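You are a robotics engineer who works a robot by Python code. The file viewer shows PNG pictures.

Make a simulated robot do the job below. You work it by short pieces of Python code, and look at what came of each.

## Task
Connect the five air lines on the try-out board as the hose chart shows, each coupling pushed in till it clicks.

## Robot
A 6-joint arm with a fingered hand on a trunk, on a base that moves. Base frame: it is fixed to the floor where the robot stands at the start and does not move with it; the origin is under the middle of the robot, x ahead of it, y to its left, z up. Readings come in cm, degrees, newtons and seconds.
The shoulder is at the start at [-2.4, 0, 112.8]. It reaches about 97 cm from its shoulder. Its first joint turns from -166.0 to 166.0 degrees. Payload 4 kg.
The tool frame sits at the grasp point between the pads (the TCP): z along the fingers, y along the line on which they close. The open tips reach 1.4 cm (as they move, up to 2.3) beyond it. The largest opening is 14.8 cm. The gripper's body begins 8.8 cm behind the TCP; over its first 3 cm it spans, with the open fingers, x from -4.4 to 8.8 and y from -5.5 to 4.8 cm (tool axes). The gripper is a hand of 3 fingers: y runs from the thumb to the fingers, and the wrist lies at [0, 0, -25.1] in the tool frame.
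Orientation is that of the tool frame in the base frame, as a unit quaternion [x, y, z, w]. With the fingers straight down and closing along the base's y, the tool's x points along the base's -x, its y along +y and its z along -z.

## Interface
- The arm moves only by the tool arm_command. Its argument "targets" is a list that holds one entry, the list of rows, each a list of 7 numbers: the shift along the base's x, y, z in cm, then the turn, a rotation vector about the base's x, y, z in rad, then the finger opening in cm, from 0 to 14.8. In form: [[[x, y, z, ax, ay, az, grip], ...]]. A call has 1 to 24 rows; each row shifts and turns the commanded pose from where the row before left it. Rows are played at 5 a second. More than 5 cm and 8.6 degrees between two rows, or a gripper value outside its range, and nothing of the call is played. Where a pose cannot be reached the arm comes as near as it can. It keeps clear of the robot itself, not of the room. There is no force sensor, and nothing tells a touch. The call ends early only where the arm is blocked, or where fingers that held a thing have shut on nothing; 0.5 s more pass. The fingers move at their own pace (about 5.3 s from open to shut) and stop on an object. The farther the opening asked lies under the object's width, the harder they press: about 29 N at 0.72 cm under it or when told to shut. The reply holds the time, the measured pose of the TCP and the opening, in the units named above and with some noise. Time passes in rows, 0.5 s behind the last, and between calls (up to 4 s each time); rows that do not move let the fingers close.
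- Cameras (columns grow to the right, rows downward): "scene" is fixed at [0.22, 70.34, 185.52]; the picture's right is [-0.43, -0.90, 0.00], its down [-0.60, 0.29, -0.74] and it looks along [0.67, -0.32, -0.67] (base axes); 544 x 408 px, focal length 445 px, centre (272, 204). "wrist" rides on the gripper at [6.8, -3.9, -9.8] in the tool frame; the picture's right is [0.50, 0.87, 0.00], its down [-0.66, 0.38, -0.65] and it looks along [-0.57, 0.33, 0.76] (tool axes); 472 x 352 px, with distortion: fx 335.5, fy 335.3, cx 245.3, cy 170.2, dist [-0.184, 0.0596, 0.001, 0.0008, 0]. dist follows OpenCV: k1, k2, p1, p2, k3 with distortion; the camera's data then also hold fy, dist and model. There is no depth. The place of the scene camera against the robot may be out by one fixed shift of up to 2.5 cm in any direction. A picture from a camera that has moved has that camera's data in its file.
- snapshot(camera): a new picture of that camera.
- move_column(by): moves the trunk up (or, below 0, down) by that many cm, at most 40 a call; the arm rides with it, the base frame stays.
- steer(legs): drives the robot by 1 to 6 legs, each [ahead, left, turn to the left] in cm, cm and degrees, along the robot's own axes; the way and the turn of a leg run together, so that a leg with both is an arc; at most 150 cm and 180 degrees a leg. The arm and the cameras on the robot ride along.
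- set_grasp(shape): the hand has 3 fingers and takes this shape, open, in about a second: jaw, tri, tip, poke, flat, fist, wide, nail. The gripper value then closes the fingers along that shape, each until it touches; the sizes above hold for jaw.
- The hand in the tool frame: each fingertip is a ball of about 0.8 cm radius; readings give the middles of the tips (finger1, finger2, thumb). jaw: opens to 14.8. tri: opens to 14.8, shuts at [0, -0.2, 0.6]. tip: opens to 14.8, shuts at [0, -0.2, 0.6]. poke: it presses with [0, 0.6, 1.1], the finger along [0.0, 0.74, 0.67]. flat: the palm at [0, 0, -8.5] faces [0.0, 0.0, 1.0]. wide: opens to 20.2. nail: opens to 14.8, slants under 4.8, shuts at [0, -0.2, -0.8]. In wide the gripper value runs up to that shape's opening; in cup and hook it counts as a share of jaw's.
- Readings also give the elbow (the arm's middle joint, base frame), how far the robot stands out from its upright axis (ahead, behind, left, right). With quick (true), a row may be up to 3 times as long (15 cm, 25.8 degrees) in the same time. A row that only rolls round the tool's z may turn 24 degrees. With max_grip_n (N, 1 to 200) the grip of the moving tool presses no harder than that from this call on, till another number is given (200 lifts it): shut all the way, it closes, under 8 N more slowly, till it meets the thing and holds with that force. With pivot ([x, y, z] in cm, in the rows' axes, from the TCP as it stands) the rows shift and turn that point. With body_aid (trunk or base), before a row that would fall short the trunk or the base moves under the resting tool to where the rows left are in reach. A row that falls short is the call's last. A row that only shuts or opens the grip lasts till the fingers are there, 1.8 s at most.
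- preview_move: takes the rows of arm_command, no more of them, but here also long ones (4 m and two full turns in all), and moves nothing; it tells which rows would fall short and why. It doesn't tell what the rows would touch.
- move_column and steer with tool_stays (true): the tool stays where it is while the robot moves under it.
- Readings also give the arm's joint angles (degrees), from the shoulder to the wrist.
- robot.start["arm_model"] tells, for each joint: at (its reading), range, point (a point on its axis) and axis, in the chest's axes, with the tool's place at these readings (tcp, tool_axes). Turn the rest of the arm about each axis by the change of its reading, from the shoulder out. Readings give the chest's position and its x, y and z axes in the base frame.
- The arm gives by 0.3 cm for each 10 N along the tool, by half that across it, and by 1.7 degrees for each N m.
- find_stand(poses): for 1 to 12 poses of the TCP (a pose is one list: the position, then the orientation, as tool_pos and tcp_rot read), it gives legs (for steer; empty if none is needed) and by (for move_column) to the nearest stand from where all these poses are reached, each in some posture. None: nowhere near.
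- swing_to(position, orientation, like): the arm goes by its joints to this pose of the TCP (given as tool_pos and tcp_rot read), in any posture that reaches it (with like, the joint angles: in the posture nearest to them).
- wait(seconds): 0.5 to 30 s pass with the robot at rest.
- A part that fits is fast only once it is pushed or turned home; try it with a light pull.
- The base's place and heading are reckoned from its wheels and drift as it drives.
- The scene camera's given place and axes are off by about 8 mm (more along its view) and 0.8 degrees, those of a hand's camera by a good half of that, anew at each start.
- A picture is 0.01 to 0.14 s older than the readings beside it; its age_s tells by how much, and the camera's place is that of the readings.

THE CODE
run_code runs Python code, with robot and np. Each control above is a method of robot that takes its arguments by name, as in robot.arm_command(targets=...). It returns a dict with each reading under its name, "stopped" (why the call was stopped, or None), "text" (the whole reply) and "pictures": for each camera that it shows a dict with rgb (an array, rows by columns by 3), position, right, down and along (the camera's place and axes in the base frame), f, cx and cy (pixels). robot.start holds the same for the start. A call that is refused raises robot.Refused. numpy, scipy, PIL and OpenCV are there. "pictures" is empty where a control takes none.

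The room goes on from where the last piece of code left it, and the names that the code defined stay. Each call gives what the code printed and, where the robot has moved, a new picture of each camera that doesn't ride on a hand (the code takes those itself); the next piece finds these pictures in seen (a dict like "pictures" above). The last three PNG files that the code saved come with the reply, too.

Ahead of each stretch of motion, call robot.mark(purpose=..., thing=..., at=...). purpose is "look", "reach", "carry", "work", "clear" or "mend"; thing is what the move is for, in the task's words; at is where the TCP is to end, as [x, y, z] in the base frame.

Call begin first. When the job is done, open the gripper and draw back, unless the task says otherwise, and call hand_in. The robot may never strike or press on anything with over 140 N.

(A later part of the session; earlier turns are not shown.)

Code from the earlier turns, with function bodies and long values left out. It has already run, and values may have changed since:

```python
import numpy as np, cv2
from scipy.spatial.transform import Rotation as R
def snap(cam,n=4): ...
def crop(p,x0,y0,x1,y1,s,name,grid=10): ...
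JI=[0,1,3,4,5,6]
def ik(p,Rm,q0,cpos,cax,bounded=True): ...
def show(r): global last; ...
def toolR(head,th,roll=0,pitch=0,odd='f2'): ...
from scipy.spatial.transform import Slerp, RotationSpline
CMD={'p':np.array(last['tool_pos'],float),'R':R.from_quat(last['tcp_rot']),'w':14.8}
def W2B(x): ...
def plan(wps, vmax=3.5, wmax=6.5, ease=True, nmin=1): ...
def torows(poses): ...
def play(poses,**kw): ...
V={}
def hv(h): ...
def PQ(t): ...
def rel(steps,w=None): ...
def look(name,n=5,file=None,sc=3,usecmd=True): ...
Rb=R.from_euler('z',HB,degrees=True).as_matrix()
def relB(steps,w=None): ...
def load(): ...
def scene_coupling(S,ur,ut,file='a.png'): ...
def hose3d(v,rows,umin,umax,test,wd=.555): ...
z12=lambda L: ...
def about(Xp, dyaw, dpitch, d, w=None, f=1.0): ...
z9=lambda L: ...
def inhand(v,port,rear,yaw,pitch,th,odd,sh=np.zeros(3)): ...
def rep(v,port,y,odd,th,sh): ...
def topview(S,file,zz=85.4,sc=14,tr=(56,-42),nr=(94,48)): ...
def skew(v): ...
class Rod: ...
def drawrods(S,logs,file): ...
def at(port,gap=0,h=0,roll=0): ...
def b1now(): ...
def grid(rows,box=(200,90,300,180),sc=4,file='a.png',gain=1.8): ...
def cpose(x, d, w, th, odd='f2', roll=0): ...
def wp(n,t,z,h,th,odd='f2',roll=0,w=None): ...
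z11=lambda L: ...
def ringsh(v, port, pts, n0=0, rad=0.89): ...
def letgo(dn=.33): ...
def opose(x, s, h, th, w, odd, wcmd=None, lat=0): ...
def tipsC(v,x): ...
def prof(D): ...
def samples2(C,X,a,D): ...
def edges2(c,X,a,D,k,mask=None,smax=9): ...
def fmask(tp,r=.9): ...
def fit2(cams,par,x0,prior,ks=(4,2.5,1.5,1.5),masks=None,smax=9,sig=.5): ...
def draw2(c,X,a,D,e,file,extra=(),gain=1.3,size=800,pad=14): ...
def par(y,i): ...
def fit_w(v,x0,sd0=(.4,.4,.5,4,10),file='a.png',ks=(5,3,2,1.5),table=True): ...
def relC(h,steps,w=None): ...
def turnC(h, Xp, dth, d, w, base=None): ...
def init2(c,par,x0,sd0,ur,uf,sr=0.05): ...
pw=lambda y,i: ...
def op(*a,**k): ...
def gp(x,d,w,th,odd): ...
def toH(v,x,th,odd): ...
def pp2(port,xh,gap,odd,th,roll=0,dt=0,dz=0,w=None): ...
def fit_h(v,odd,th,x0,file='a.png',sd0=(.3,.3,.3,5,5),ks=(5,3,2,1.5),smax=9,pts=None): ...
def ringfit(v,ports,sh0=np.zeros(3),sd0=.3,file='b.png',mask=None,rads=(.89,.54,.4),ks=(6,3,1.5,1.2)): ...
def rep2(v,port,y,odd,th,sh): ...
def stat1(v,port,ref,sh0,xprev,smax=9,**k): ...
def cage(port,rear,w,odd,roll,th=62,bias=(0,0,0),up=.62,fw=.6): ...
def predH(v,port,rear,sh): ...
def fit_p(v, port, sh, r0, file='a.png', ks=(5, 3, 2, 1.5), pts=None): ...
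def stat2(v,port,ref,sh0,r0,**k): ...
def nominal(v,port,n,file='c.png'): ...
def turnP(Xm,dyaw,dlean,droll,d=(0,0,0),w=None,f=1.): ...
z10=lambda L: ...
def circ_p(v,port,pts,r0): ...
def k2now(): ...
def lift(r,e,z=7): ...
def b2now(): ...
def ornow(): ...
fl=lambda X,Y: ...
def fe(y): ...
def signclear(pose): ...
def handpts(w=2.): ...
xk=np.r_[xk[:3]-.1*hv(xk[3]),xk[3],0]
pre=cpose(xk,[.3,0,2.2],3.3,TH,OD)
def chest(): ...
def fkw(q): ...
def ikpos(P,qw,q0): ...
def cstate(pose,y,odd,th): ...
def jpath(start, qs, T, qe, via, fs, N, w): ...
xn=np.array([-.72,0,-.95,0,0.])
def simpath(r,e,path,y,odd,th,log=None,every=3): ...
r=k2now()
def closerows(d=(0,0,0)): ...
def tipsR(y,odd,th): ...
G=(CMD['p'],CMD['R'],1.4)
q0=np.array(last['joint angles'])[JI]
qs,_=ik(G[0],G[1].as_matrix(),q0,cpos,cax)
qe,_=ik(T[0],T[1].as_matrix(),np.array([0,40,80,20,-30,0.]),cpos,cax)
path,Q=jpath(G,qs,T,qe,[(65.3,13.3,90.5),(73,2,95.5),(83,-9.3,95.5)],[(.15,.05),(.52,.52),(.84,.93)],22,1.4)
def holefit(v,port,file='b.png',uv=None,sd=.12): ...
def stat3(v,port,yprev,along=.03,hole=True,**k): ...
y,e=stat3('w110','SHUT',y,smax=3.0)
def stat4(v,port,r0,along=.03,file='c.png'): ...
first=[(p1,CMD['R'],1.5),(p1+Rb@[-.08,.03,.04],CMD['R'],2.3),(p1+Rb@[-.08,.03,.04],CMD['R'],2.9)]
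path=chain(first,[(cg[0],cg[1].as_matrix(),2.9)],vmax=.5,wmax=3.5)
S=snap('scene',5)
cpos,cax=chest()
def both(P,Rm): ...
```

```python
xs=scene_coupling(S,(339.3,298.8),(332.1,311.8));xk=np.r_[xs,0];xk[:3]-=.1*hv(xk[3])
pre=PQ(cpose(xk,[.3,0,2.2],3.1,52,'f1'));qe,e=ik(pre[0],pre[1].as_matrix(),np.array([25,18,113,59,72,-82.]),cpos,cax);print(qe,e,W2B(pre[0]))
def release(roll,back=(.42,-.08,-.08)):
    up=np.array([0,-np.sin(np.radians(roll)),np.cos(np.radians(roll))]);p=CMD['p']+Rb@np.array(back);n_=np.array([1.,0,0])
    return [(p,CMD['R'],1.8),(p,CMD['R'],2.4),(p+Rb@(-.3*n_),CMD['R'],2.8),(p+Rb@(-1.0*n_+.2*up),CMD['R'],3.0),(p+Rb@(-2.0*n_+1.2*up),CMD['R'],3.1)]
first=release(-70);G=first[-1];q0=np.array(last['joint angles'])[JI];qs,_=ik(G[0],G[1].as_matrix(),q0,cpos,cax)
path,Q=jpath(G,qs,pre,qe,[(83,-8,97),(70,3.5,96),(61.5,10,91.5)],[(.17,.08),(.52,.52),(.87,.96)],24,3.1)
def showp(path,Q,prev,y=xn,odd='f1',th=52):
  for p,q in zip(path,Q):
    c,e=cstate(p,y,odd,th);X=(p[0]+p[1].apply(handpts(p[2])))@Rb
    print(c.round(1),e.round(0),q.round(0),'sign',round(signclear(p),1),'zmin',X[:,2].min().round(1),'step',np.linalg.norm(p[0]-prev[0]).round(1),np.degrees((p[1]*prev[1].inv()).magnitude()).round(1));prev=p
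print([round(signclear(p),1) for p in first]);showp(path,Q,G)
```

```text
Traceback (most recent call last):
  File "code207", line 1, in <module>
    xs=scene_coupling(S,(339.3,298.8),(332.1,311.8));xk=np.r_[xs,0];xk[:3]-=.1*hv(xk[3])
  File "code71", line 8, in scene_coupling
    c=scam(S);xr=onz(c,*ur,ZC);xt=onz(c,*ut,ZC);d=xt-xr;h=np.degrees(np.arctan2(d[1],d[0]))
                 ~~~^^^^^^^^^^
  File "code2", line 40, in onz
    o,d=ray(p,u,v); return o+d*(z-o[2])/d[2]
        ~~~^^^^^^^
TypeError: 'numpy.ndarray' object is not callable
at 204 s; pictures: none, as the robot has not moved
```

```python
import linecache,ast
def restore(name):
    src=None
    for i in range(1,400):
        L=''.join(linecache.getlines('code%d'%i))
        if 'def '+name+'(' in L:
            for nd in ast.parse(L).body:
                if isinstance(nd,ast.FunctionDef) and nd.name==name: src=ast.get_source_segment(L,nd)
    print(src);exec(src,globals())
restore('ray')
xs=scene_coupling(S,(339.3,298.8),(332.1,311.8));xk=np.r_[xs,0];xk[:3]-=.1*hv(xk[3])
pre=PQ(cpose(xk,[.3,0,2.2],3.1,52,'f1'));qe,e=ik(pre[0],pre[1].as_matrix(),np.array([25,18,113,59,72,-82.]),cpos,cax);print(qe,e,W2B(pre[0]))
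def release(roll,back=(.42,-.08,-.08)):
    up=np.array([0,-np.sin(np.radians(roll)),np.cos(np.radians(roll))]);p=CMD['p']+Rb@np.array(back);n_=np.array([1.,0,0])
    return [(p,CMD['R'],1.8),(p,CMD['R'],2.4),(p+Rb@(-.3*n_),CMD['R'],2.8),(p+Rb@(-1.0*n_+.2*up),CMD['R'],3.0),(p+Rb@(-2.0*n_+1.2*up),CMD['R'],3.1)]
first=release(-70);G=first[-1];q0=np.array(last['joint angles'])[JI];qs,_=ik(G[0],G[1].as_matrix(),q0,cpos,cax)
path,Q=jpath(G,qs,pre,qe,[(83,-8,97),(70,3.5,96),(61.5,10,91.5)],[(.17,.08),(.52,.52),(.87,.96)],24,3.1)
def showp(path,Q,prev,y=xn,odd='f1',th=52):
  for p,q in zip(path,Q):
    c,e=cstate(p,y,odd,th);X=(p[0]+p[1].apply(handpts(p[2])))@Rb
    print(c.round(1),e.round(0),q.round(0),'sign',round(signclear(p),1),'zmin',X[:,2].min().round(1),'step',np.linalg.norm(p[0]-prev[0]).round(1),np.degrees((p[1]*prev[1].inv()).magnitude()).round(1));prev=p
print([round(signclear(p),1) for p in first]);showp(path,Q,G)
```

```text
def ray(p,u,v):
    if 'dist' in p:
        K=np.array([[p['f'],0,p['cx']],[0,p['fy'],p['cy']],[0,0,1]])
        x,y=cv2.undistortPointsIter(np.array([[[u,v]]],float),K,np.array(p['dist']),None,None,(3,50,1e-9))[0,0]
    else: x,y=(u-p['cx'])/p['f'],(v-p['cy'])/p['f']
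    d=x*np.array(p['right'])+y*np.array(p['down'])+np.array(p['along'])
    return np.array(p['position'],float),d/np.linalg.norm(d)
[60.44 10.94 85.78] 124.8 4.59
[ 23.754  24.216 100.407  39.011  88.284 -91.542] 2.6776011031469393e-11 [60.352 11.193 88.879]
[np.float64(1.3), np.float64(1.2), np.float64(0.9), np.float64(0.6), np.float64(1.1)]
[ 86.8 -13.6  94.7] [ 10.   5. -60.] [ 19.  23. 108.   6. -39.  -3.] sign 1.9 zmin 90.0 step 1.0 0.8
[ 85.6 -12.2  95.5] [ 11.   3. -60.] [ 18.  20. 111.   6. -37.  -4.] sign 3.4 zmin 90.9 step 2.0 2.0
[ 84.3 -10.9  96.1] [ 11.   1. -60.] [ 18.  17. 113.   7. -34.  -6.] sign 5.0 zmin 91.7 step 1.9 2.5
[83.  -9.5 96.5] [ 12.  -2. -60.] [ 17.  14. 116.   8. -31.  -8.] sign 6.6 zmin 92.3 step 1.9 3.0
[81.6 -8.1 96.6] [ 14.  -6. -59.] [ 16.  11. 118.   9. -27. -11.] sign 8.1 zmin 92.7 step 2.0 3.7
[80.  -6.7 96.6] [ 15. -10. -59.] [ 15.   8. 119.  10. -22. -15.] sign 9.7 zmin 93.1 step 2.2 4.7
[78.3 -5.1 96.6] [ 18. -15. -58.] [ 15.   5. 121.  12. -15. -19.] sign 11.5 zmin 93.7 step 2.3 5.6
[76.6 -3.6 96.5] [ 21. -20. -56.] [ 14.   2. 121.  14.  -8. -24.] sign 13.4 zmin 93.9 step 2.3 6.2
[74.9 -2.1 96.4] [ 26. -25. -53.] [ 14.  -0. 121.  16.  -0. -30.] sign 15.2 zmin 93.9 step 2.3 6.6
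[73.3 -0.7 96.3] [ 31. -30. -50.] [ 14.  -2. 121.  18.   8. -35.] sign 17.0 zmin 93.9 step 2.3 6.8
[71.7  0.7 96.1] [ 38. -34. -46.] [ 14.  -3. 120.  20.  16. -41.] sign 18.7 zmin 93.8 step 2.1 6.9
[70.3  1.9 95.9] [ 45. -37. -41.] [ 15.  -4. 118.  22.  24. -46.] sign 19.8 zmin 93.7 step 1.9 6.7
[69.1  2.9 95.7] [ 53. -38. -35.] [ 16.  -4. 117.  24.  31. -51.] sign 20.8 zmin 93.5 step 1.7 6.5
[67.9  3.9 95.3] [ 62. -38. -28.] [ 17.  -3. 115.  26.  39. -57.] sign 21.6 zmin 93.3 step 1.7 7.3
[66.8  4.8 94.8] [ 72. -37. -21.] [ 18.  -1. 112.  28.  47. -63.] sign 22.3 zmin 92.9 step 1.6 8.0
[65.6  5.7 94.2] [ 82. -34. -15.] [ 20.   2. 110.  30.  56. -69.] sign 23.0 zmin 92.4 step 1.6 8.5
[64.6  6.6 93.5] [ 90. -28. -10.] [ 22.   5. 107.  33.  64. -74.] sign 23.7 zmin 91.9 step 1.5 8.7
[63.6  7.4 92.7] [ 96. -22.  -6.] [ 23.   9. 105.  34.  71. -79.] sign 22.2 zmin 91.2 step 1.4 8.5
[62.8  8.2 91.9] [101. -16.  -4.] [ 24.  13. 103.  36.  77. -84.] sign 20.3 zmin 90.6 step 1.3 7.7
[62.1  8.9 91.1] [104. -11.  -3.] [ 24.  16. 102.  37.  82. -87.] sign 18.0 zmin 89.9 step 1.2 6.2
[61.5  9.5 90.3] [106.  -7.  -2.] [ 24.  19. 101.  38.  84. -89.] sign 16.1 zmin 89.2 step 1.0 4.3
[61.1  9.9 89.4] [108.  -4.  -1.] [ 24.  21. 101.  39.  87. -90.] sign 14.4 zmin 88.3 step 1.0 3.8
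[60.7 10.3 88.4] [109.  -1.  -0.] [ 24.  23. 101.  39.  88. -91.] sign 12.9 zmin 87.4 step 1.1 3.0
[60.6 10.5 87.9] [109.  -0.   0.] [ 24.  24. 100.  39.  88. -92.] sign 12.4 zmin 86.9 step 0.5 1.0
at 204 s; pictures: none, as the robot has not moved
```

```python
def resample(start,dense,Qd,vmax=3.,wmax=7.5,slow0=1.,slow1=1.,N=None):
    A=[start]+dense;P=np.array([a[0] for a in A]);Qs=R.concatenate([a[1] for a in A]);ds=np.linalg.norm(np.diff(P,axis=0),axis=1);L=np.cumsum(ds)-ds/2
    v=np.minimum(vmax,np.minimum(slow0+.45*L,slow1+.45*(ds.sum()-L)))
    d=np.maximum(ds/v,np.degrees((Qs[1:]*Qs[:-1].inv()).magnitude())/wmax);T=np.r_[0,np.cumsum(d+1e-6)];N=N or int(np.ceil(T[-1]));ts=np.clip(np.arange(1,N+1)/N*T[-1],0,T[-1]);sl=Slerp(T,Qs)
    W=[a[2] for a in A]
    return [(np.array([np.interp(t,T,P[:,k]) for k in range(3)]),sl(t),float(np.interp(t,T,W))) for t in ts],np.array([[np.interp(t,T[1:],Qd[:,k]) for k in range(6)] for t in ts])
p=CMD['p']+Rb@[.42,-.08,-.08];first=[(p,CMD['R'],1.8),(p,CMD['R'],2.9)];G=first[-1];qs,_=ik(G[0],G[1].as_matrix(),q0,cpos,cax);g=W2B(p)
dense,Qd=jpath(G,qs,pre,qe,[g+[-1.3,1.4,.6],(83,-8,97),(70,3.5,95.5),(61.5,10,91.5)],[(.05,.01),(.2,.12),(.55,.57),(.88,.96)],120,3.1)
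path,Q=resample(G,dense,Qd,3.2,7.8,.8,.8);print(len(path));showp(path,Q,G)
txt=robot.preview_move(targets=[torows((first+path)[-24:])])['text'];print(txt)
assert 'every row' in txt and len(path)<=24 and min(signclear(p) for p in path)>.9
robot.mark(purpose='clear',thing='black hose coupling in GRIPPER SHUT',at=path[2][0].round(1).tolist())
play(first)
robot.mark(purpose='reach',thing='other coupling of the second black hose',at=pre[0].round(1).tolist())
play(path)
look('w118',file='b.png',usecmd=False);xk2=fit_w('w118',xk,ks=(10,6,3,1.5));tipsC('w118',xk2)
```

```text
21
[ 88.8 -14.7  94.2] [ 10.   5. -60.] [ 20.  26. 104.   5. -37.  -2.] sign 1.1 zmin 89.5 step 1.0 0.7
[ 87.8 -13.7  94.7] [ 10.   3. -60.] [ 19.  24. 106.   6. -36.  -3.] sign 1.6 zmin 90.0 step 1.5 1.5
[ 86.1 -12.2  95.5] [ 11.   0. -60.] [ 18.  20. 109.   6. -33.  -5.] sign 3.3 zmin 91.0 step 2.3 3.1
[ 83.9 -10.2  96.4] [ 12.  -5. -59.] [ 17.  15. 113.   8. -27. -10.] sign 5.7 zmin 92.4 step 3.1 5.2
[81.6 -8.2 96.6] [ 15. -10. -59.] [ 16.  10. 115.  10. -20. -15.] sign 8.1 zmin 93.2 step 3.1 6.3
[79.3 -6.2 96.6] [ 18. -17. -57.] [ 16.   6. 117.  12. -12. -21.] sign 10.3 zmin 93.9 step 3.1 7.3
[77.2 -4.3 96.5] [ 23. -23. -55.] [ 15.   3. 118.  14.  -3. -27.] sign 12.5 zmin 93.9 step 2.9 7.5
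[75.3 -2.6 96.3] [ 28. -29. -51.] [ 15.   1. 118.  17.   6. -33.] sign 14.6 zmin 93.9 step 2.6 7.5
[73.6 -1.  96.1] [ 35. -33. -47.] [ 15.  -1. 117.  19.  14. -39.] sign 16.5 zmin 93.7 step 2.5 7.5
[71.9  0.5 95.8] [ 43. -36. -41.] [ 16.  -1. 116.  21.  23. -45.] sign 18.0 zmin 93.5 step 2.3 7.5
[70.4  1.9 95.5] [ 53. -38. -35.] [ 16.  -2. 114.  24.  31. -51.] sign 19.2 zmin 93.3 step 2.2 7.5
[68.9  3.1 95.1] [ 62. -39. -28.] [ 17.  -1. 113.  26.  39. -57.] sign 20.4 zmin 93.0 step 2.0 7.5
[67.6  4.1 94.6] [ 71. -37. -22.] [ 19.   0. 111.  28.  47. -62.] sign 21.3 zmin 92.7 step 1.8 7.5
[66.5  5.1 94.1] [ 80. -34. -16.] [ 20.   2. 109.  30.  54. -67.] sign 22.2 zmin 92.3 step 1.6 7.5
[65.4  6.  93.6] [ 87. -30. -11.] [ 21.   5. 107.  32.  61. -72.] sign 23.0 zmin 91.9 step 1.5 7.5
[64.3  6.8 92.9] [ 94. -25.  -8.] [ 22.   8. 105.  34.  68. -77.] sign 22.7 zmin 91.4 step 1.4 7.5
[63.4  7.7 92.2] [ 99. -19.  -5.] [ 23.  11. 104.  35.  74. -82.] sign 21.1 zmin 90.9 step 1.4 7.5
[62.4  8.5 91.4] [103. -13.  -3.] [ 24.  15. 102.  37.  80. -86.] sign 19.0 zmin 90.2 step 1.4 7.5
[61.4  9.5 90.2] [107.  -6.  -2.] [ 24.  19. 101.  38.  85. -89.] sign 15.9 zmin 89.1 step 1.7 7.5
[60.9 10.2 88.8] [109.  -2.  -1.] [ 24.  22. 101.  39.  87. -91.] sign 13.6 zmin 87.8 step 1.5 4.9
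[60.6 10.5 87.9] [109.   0.   0.] [ 24.  24. 100.  39.  88. -92.] sign 12.4 zmin 86.9 step 1.0 2.3
every row is in reach
fingertips at the last pose, as now bent (base frame): [[54.6, 27.7, 89.7], [56.0, 27.4, 88.2], [54.1, 26.2, 88.1]]
stopped None | t 205.4 pos [90.49, 10.1, 94.48] rot [0.58, 0.525, 0.394, 0.482] w 2.84 
 tips [[1.84, 1.02, 0.62], [-1.79, 1.16, 0.51], [0.0, -2.16, 0.55]] q [20.1, 27.8, 0.0, 101.9, 5.4, -37.6, -2.2]
 err(board) [-0.02 -0.07  0.01] [-0.16 -0.09 -0.3 ]
stopped None | t 210.1 pos [55.1, 26.74, 89.03] rot [0.193, 0.877, 0.296, -0.324] w 3.22 
 tips [[2.06, 1.07, 0.57], [-2.06, 1.25, 0.52], [0.01, -2.37, 0.58]] q [23.9, 24.5, 0.0, 99.7, 38.7, 88.8, -91.6]
 err(board) [-0.1  -0.2   0.15] [0.09 0.03 0.4 ]
coupling [60.372 10.646 85.786] heading,pitch [123.3   0.6] sd [0.011 0.031 0.039 0.263 0.394] rms 0.51 n 75
tips in coupling [[2.24, 0.17, 4.68], [0.14, -1.94, 2.0], [0.05, 2.16, 1.9]] z [5.46 2.76 2.66]
at 210 s; pictures: scene, b.png, a.png
```

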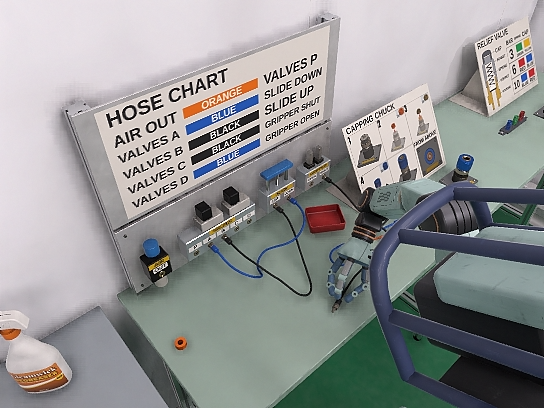

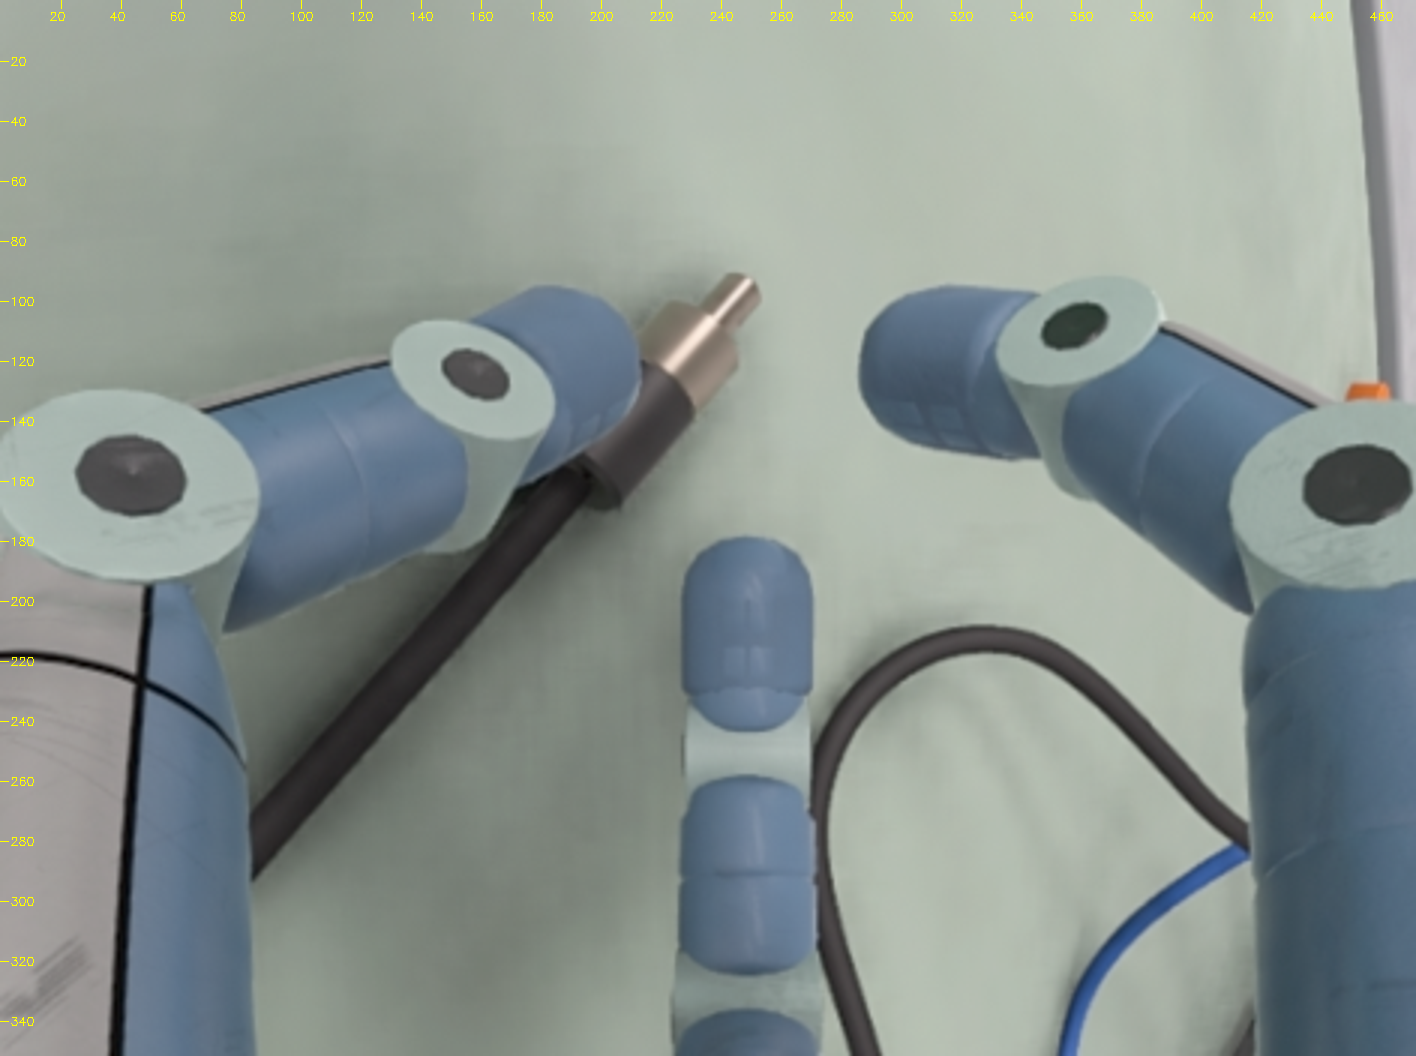

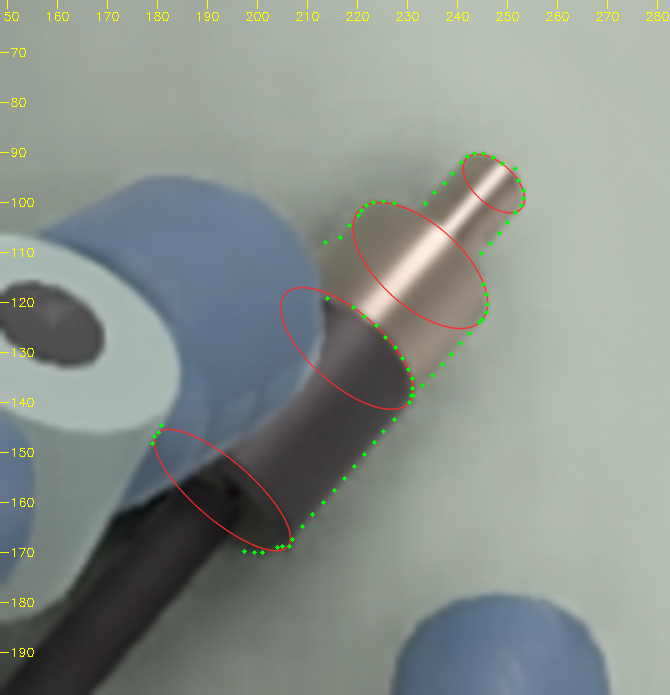

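```python
def grasppose(x,bias,fw=.78,up=1.33,w=2.7,roll=1.5,odd='f1',th=52):
    return (np.r_[x[:2],85.77]+hv(x[3])*fw+[0,0,up]+bias,toolR(x[3],th,roll,0,odd),w)
bias=CMD['p']-V['w118']['P'];print(W2B(bias));bias[2]=-.08
t=grasppose(xk2,bias)
robot.mark(purpose='reach',thing='other coupling of the second black hose',at=t[0].round(1).tolist())
play(plan([t],vmax=.9,nmin=2))
look('w119',usecmd=False);xk3=fit_w('w119',xk2);tipsC('w119',xk3);print(load(),toH('w119',xk3,52,'f1'),V['w119']['P']);tipsR(toH('w119',xk3,52,'f1'),'f1',52)
```

```text
[ 0.082  0.196 -0.089]
stopped None | t 211.3 pos [54.79, 27.27, 87.2] rot [0.211, 0.874, 0.29, -0.327] w 2.74 
 tips [[1.82, 1.12, 0.57], [-1.75, 1.03, 0.54], [0.01, -2.12, 0.62]] q [23.4, 25.7, 0.0, 101.2, 39.2, 86.2, -90.8]
 err(board) [-0.12 -0.    0.18] [-0.18  0.02  0.34]
coupling [60.35  10.754 85.779] heading,pitch [123.1   0.5] sd [0.009 0.027 0.033 0.238 0.346] rms 0.63 n 95
tips in coupling [[2.59, -0.06, 2.7], [0.62, -1.78, 0.22], [0.62, 1.91, 0.22]] z [3.47 0.97 0.98]
0 [-0.812 -0.018 -1.35  -0.44   0.659] [54.823 27.23  87.126]
read tips in coupling [[2.61, -0.02, 2.65], [0.64, -1.74, 0.22], [0.64, 1.86, 0.13]] D [2.65 1.76 1.87]
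at 211 s; pictures: scene, a.png
```

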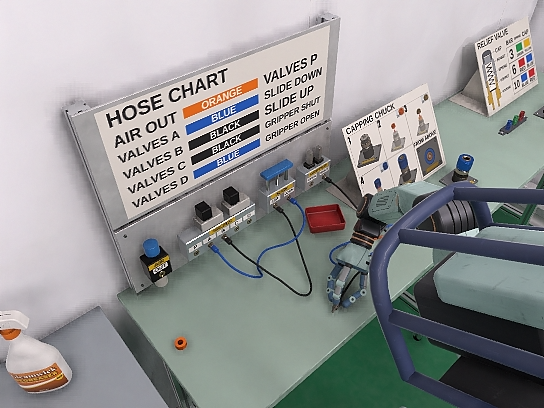

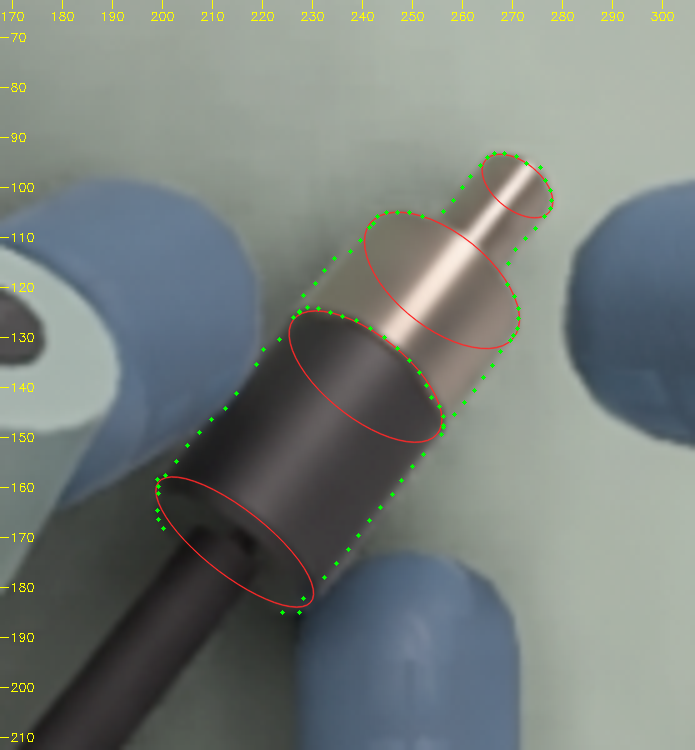

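```python
def closerows(z_now,d=(0,0,0)):
    p=CMD['p']+np.array(d,float);return [(p+[0,0,z-z_now],CMD['R'],w) for w,z in ((2.36,86.99),(2.36,86.95),(1.4,86.88),(1.4,86.83),(1.4,86.8),(1.4,86.77))]
play(closerows(87.13,-.03*hv(xk3[3]+90)),max_grip_n=10)
look('w120',usecmd=False);xk4=fit_w('w120',xk3,ks=(8,5,3,1.5));xh=toH('w120',xk4,52,'f1');print(load(),xh);tipsR(xh,'f1',52)
first=rel([[0,0,-.17],[0,0,-.03]])
G=(CMD['p'],CMD['R'],1.4);cpos,cax=chest();q0=np.array(last['joint angles'])[JI];qs,_=ik(G[0],G[1].as_matrix(),q0,cpos,cax)
xh[2]=-1.08
T=PQ(pp2('C',xh,2.2,'f1',52,-10,w=1.4));qe,_=ik(T[0],T[1].as_matrix(),np.array([-12,18,99,90,-17,-32.]),cpos,cax);print(W2B(T[0]),qe)
dense,Qd=jpath(G,qs,T,qe,[(61,11.3,90.5),(70,13,95.5),(82,18.5,96.5)],[(.15,.05),(.52,.52),(.84,.93)],120,1.4)
path,Q=resample(first[-1],dense,Qd,2.6,7.8,.6,1.0);print(len(path));showp(path,Q,first[-1],xh)
import copy
r2=copy.deepcopy(r);lg=[r2.pts()[0]];simpath(r2,1,path+[PQ(pp2('C',xh,-1.2,'f1',52,-10,w=1.4))],xh,'f1',52,lg,4);drawrods(S,lg,'b.png');print(lg[-1].round(1))
```

```text
stopped None | t 213.1 pos [54.96, 27.11, 86.85] rot [0.212, 0.874, 0.29, -0.326] w 1.85 
 tips [[0.65, 0.37, 0.12], [-1.16, 0.84, 0.38], [0.04, -1.49, 0.37]] q [23.3, 26.0, 0.0, 101.2, 39.3, 85.8, -90.9]
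 err(board) [-0.03 -0.21  0.19] [-0.26 -0.03  0.2 ]
coupling [60.584 10.855 85.825] heading,pitch [125.2  -0.9] sd [0.015 0.047 0.069 0.362 0.635] rms 0.57 n 41
1 [-0.68  -0.158 -1.04   1.778 -0.681]
read tips in coupling [[1.22, 0.12, 1.57], [0.58, -1.17, 0.35], [0.58, 1.45, 0.26]] D [1.57 1.22 1.47]
[86.403 20.149 95.255] [-13.852  14.744 104.548  82.017 -20.107 -22.294]
19
[60.6 10.9 86.1] [109.  -1.   1.] [ 23.  25. 102.  40.  86. -91.] sign 12.3 zmin 85.6 step 0.7 0.8
[60.7 10.8 87.3] [108.  -3.   0.] [ 24.  23. 103.  40.  85. -90.] sign 13.8 zmin 86.7 step 1.2 2.4
[61.2 10.6 89.1] [104.  -6.  -2.] [ 24.  18. 105.  41.  81. -88.] sign 16.9 zmin 88.5 step 1.8 5.3
[62.  10.5 90.6] [ 97. -10.  -4.] [ 25.  13. 108.  43.  76. -85.] sign 20.5 zmin 89.9 step 1.7 7.7
[62.9 10.6 91.6] [ 90. -13.  -6.] [ 24.   9. 111.  46.  70. -81.] sign 22.9 zmin 90.7 step 1.3 7.7
[63.9 10.7 92.3] [ 83. -16.  -8.] [ 23.   6. 114.  48.  64. -77.] sign 24.7 zmin 91.4 step 1.3 7.7
[64.9 10.9 93. ] [ 75. -17. -10.] [ 22.   2. 117.  51.  57. -73.] sign 26.4 zmin 92.0 step 1.3 7.7
[66.  11.1 93.6] [ 67. -18. -12.] [ 20.  -0. 119.  54.  51. -68.] sign 26.7 zmin 92.5 step 1.4 7.7
[67.3 11.4 94.1] [ 59. -17. -14.] [ 18.  -2. 121.  57.  43. -63.] sign 26.7 zmin 93.0 step 1.5 7.7
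[68.7 11.7 94.5] [ 51. -16. -16.] [ 15.  -3. 123.  60.  36. -59.] sign 26.8 zmin 93.4 step 1.6 7.7
[70.2 12.2 94.8] [ 43. -15. -17.] [ 11.  -4. 123.  63.  28. -54.] sign 26.9 zmin 93.7 step 1.8 7.7
[72. 13. 95.] [ 36. -13. -17.] [  7.  -3. 123.  66.  20. -48.] sign 27.3 zmin 93.9 step 2.0 7.7
[74.  14.  95.2] [ 29. -11. -16.] [  3.  -2. 122.  69.  12. -43.] sign 28.0 zmin 94.2 step 2.3 7.7
[76.1 15.2 95.3] [ 21.  -8. -15.] [ -2.  -0. 121.  73.   4. -38.] sign 29.0 zmin 94.4 step 2.4 7.7
[78.3 16.5 95.5] [ 15.  -6. -14.] [ -6.   3. 118.  76.  -4. -33.] sign 30.1 zmin 94.5 step 2.6 7.5
[80.6 17.7 95.5] [  9.  -3. -13.] [-10.   6. 114.  78. -11. -28.] sign 31.2 zmin 94.6 step 2.6 6.7
[82.9 18.7 95.3] [  4.  -1. -11.] [-12.  10. 110.  80. -16. -25.] sign 32.3 zmin 94.5 step 2.5 5.3
[84.6 19.4 94.7] [  1.  -0. -10.] [-13.  13. 107.  82. -19. -23.] sign 33.0 zmin 93.9 step 1.9 3.2
[85.7 19.8 94.2] [  0.  -0. -10.] [-14.  15. 105.  82. -20. -22.] sign 33.5 zmin 93.4 step 1.2 1.3
3 [62. 11.  6.] [ 97. -10.  -4.] F [-0.13 -0.15 -0.61] M [-0.3 -2.8  0.6] | far [ 89. -15.   9.] 0
7 [66. 11.  9.] [ 67. -18. -12.] F [ 0.12 -0.18 -0.69] M [ 0.  -4.6  2.4] | far [ 89. -15.   9.] 0
11 [72. 13. 10.] [ 36. -13. -17.] F [ 0.21 -0.22 -0.71] M [ 0.2 -5.1  4.2] | far [ 89. -15.   9.] 0
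15 [81. 18. 10.] [  9.  -3. -13.] F [ 0.17 -0.43 -0.73] M [ 0.3 -4.5  6.3] | far [ 89. -15.   9.] 0
19 [89. 20.  9.] [  0.  -0. -10.] F [ 0.01 -0.56 -0.71] M [ 0.2 -3.6  6.5] | far [ 89. -15.   9.] 0
[[ 92.  -14.9   9.2]
 [ 89.2 -14.9   9.2]
 [ 87.  -14.3   8.9]
 [ 85.  -13.3   8.6]
 [ 83.1 -12.    8.1]
 [ 81.5 -10.5   7.6]
 [ 80.   -8.8   7. ]
 [ 78.5  -7.2   6.5]
 [ 77.   -5.5   5.9]
 [ 75.5  -3.9   5.3]
 [ 73.8  -2.5   4.7]
 [ 71.9  -1.3   4. ]
 [ 70.7   0.3   3. ]
 [ 70.6   2.4   2. ]
 [ 71.5   4.4   1.5]
 [ 73.    6.1   1.8]
 [ 74.6   7.3   2.9]
 [ 76.2   8.7   3.9]
 [ 77.5  10.3   4.8]
 [ 78.9  11.9   5.6]
 [ 80.2  13.6   6.4]
 [ 81.7  15.3   7.2]
 [ 83.2  16.8   7.8]
 [ 85.   18.1   8.4]
 [ 86.9  19.2   8.9]
 [ 89.1  19.8   9.2]
 [ 91.9  19.8   9.2]]
at 213 s; pictures: scene, a.png, b.png
```

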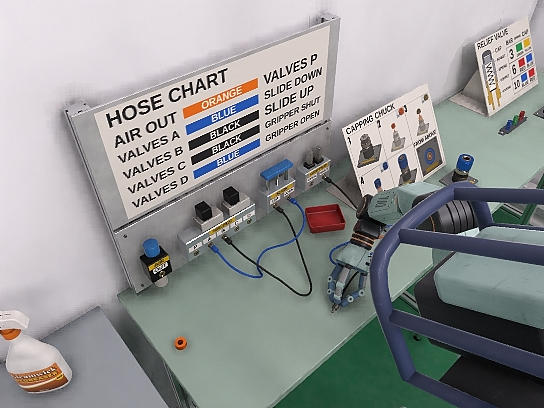

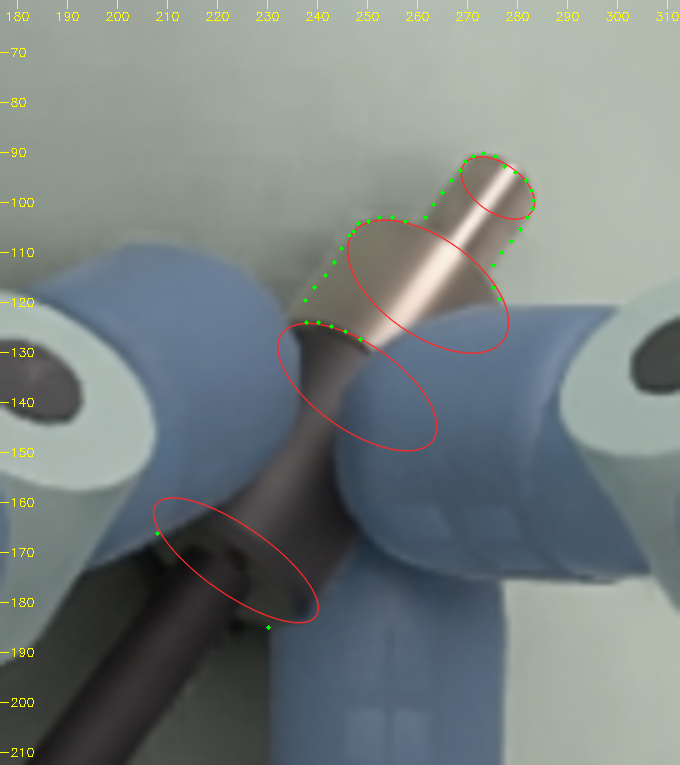

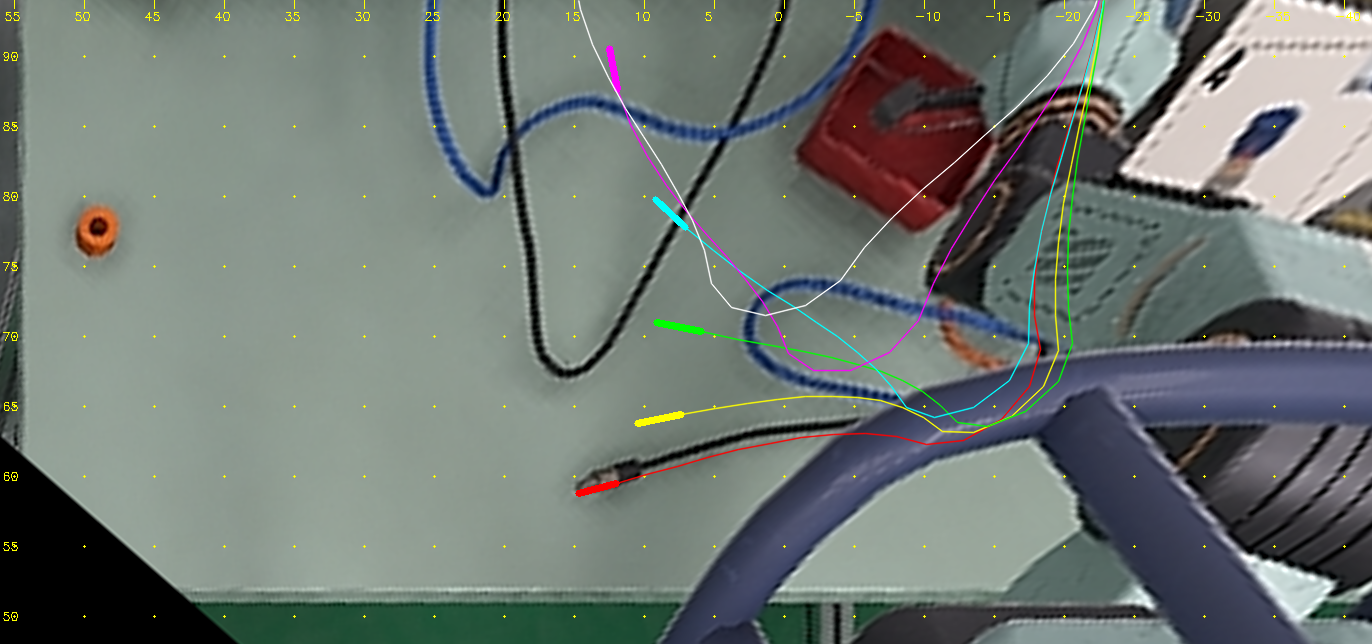

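```python
for zz in (95.5,99):
    dense,Qd=jpath(G,qs,T,qe,[(61,11.3,zz-4),(70,13,zz),(82,18.5,(zz+97.5)/2)],[(.15,.05),(.52,.52),(.84,.93)],120,1.4)
    path,Q=resample(first[-1],dense,Qd,2.6,7.8,.6,1.0)
    r2=copy.deepcopy(r);lg=[r2.pts()[0]];simpath(r2,1,path,xh,'f1',52,lg,3)
    print([X[X[:,2].argmin()].round(1).tolist() for X in lg])
```

```text
2 [61. 11.  4.] [106.  -5.  -1.] F [-0.23 -0.11 -0.51] M [-0.3 -1.5 -0.1] | far [ 89. -15.   9.] 0
5 [63. 11.  8.] [ 87. -15.  -7.] F [-0.02 -0.16 -0.67] M [-0.2 -3.9  1.2] | far [ 89. -15.   9.] 0
8 [66. 11.  9.] [ 64. -18. -13.] F [ 0.13 -0.18 -0.7 ] M [ 0.1 -4.8  2.5] | far [ 89. -15.   9.] 0
11 [71. 12. 10.] [ 41. -14. -17.] F [ 0.21 -0.21 -0.7 ] M [ 0.2 -5.1  3.8] | far [ 89. -15.   9.] 0
14 [76. 15. 10.] [ 20.  -8. -15.] F [ 0.19 -0.32 -0.72] M [ 0.3 -4.9  5.3] | far [ 89. -15.   9.] 0
17 [83. 19. 10.] [  4.  -1. -11.] F [ 0.14 -0.5  -0.72] M [ 0.2 -4.2  6.7] | far [ 89. -15.   9.] 0
19 [86. 20.  9.] [  0.  -0. -10.] F [ 0.11 -0.56 -0.7 ] M [ 0.2 -3.8  7.1] | far [ 89. -15.   9.] 0
[[62.3, -10.2, 0.3], [63.0, -11.4, 0.3], [62.8, -13.3, 1.5], [62.5, -12.4, 2.8], [62.8, -9.9, 3.0], [64.5, -4.5, 2.6], [68.0, 1.2, 2.1], [69.6, 2.9, 1.6]]
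2 [61. 11.  4.] [108.  -4.  -2.] F [-0.25 -0.09 -0.52] M [-0.3 -1.5 -0.2] | far [ 89. -15.   9.] 0
5 [62. 11. 10.] [ 94. -14. -10.] F [-0.04 -0.08 -0.72] M [-0.2 -4.3  0.3] | far [ 89. -15.   9.] 0
8 [65. 11. 12.] [ 71. -18. -17.] F [ 0.11 -0.1  -0.77] M [ 0.2 -5.4  1.6] | far [ 89. -15.   9.] 0
11 [69. 12. 13.] [ 47. -14. -20.] F [ 0.19 -0.13 -0.78] M [ 0.3 -5.8  3. ] | far [ 89. -15.   9.] 0
14 [75. 14. 13.] [ 26.  -7. -17.] F [ 0.18 -0.25 -0.78] M [ 0.4 -5.5  4.5] | far [ 89. -15.   9.] 0
17 [81. 18. 12.] [  7.  -1. -12.] F [ 0.14 -0.45 -0.76] M [ 0.3 -4.7  6.3] | far [ 89. -15.   9.] 0
20 [86. 20.  9.] [  0.   0. -10.] F [ 0.11 -0.56 -0.7 ] M [ 0.2 -3.8  7.1] | far [ 89. -15.   9.] 0
[[62.3, -10.2, 0.3], [63.0, -11.2, 0.3], [62.6, -12.8, 2.7], [62.2, -12.2, 4.5], [62.5, -10.1, 4.5], [63.9, -5.6, 3.6], [67.1, 0.3, 3.0], [69.6, 2.9, 1.6]]
at 213 s; pictures: none, as the robot has not moved
```

```python
zz=96
dense,Qd=jpath(G,qs,T,qe,[(61,11.3,zz-4),(70,13,zz),(82,18.5,(zz+97.5)/2)],[(.15,.05),(.52,.52),(.84,.93)],120,1.35)
path,Q=resample(first[-1],dense,Qd,2.4,7.4,.6,1.0);print(len(path))
txt=robot.preview_move(targets=[torows(first+path)])['text'];print(txt);assert 'every row' in txt
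robot.mark(purpose='carry',thing='black hose coupling to VALVES C',at=T[0].round(1).tolist())
play(first+path,max_grip_n=11)
look('w121',file='b.png',usecmd=False);print(load())
y=fit_h('w121','f1',52,xh);tipsR(y,'f1',52)
```

```text
21
every row is in reach
fingertips at the last pose, as now bent (base frame): [[78.2, 42.7, 95.7], [78.1, 41.1, 94.9], [77.4, 43.5, 94.3]]
stopped None | t 218.2 pos [77.8, 42.49, 95.25] rot [0.813, 0.37, 0.428, 0.14] w 1.63 
 tips [[0.5, 0.32, 0.1], [-1.11, 0.7, 0.39], [-0.03, -1.45, 0.5]] q [-13.9, 14.6, 0.0, 104.8, 82.2, -20.0, -22.6]
 err(board) [-0.06 -0.07 -0.  ] [-0.11  0.15  0.15]
0
in hand [-0.703 -0.051 -1.346  2.772  4.317] sd [0.037 0.041 0.077 0.457 0.771] rms 0.62 n 34 
 tips [[2.17, -0.18, 2.0], [0.55, -1.32, 0.31], [0.69, 1.28, 0.35]] nose [ 3.52   0.154 -1.027]
read tips in coupling [[1.28, -0.03, 1.66], [0.63, -1.14, 0.58], [0.73, 1.26, 0.39]] D [1.66 1.28 1.32]
at 219 s; pictures: scene, b.png, a.png
```

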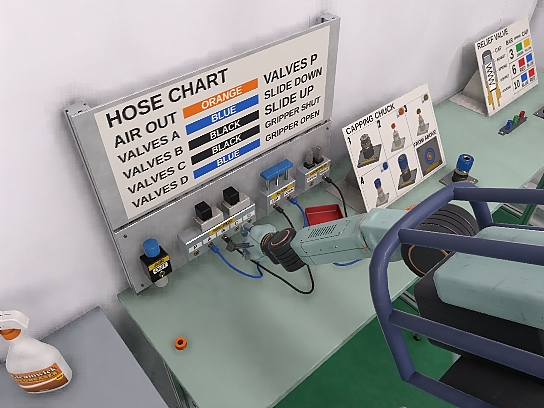

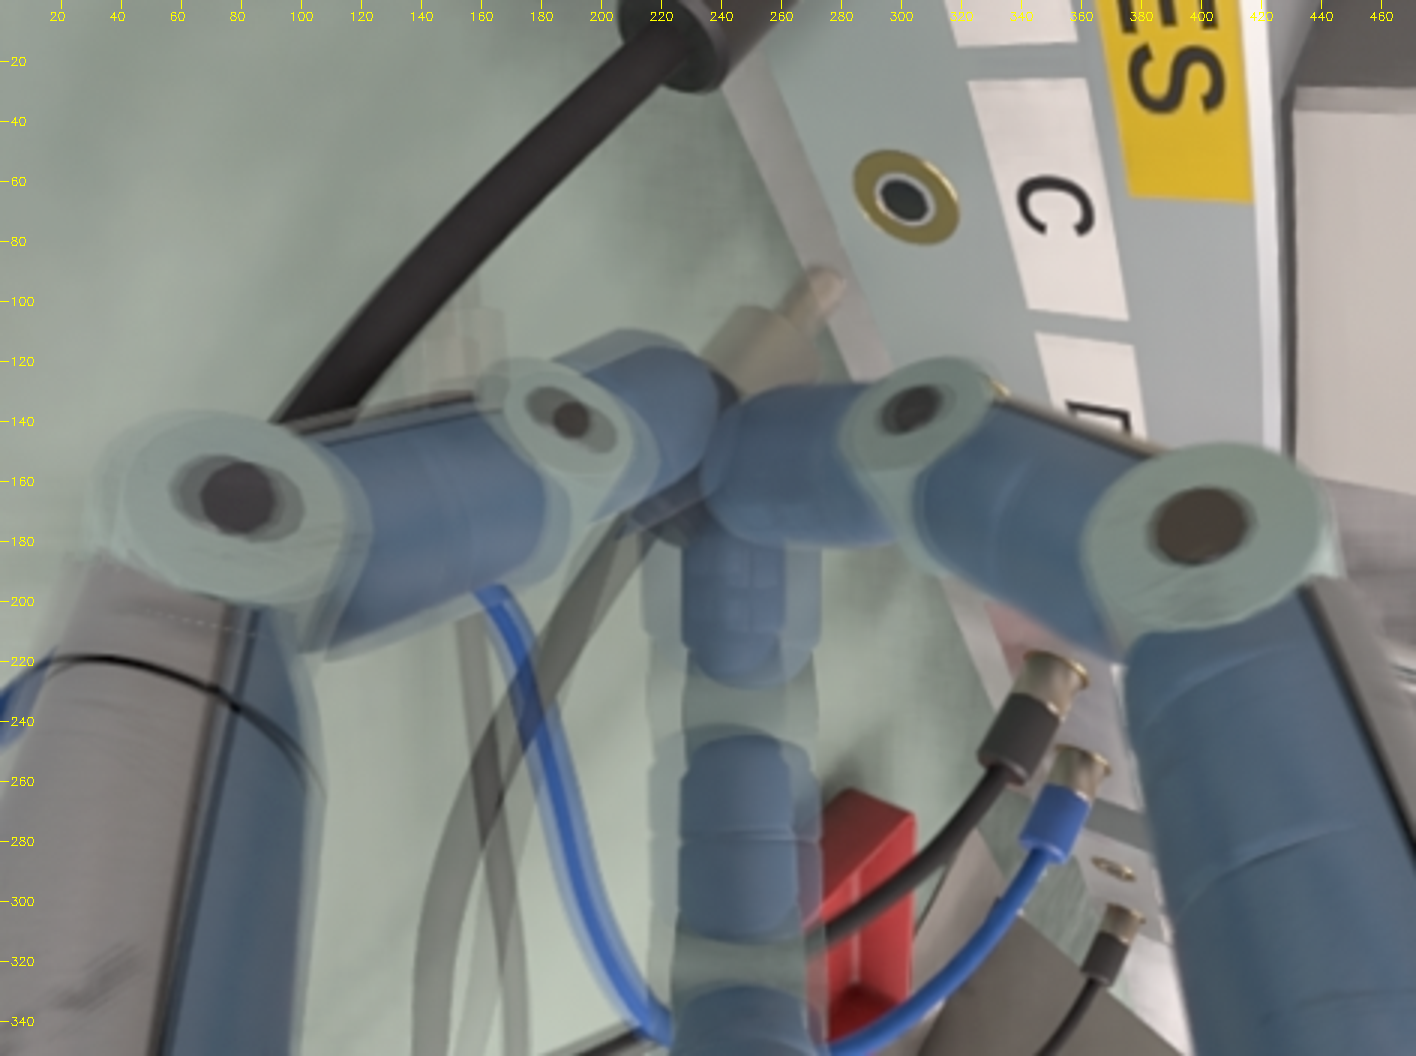

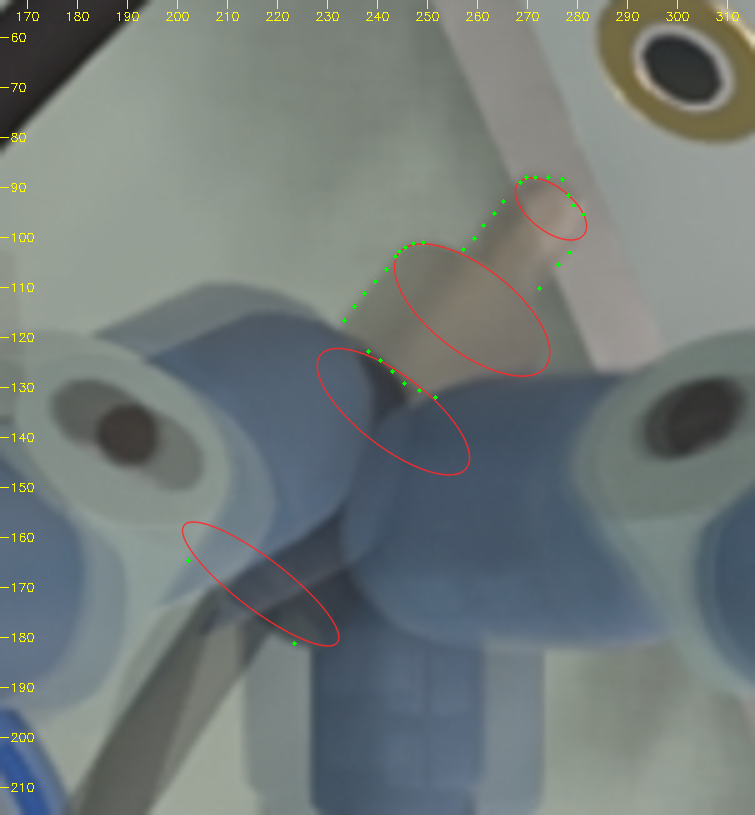

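```python
look('w122',file='b.png',usecmd=False)
S=snap('scene',5);crop(S,190,180,400,330,7,'a.png',20)
```

```text
at 219 s; pictures: b.png, a.png
```

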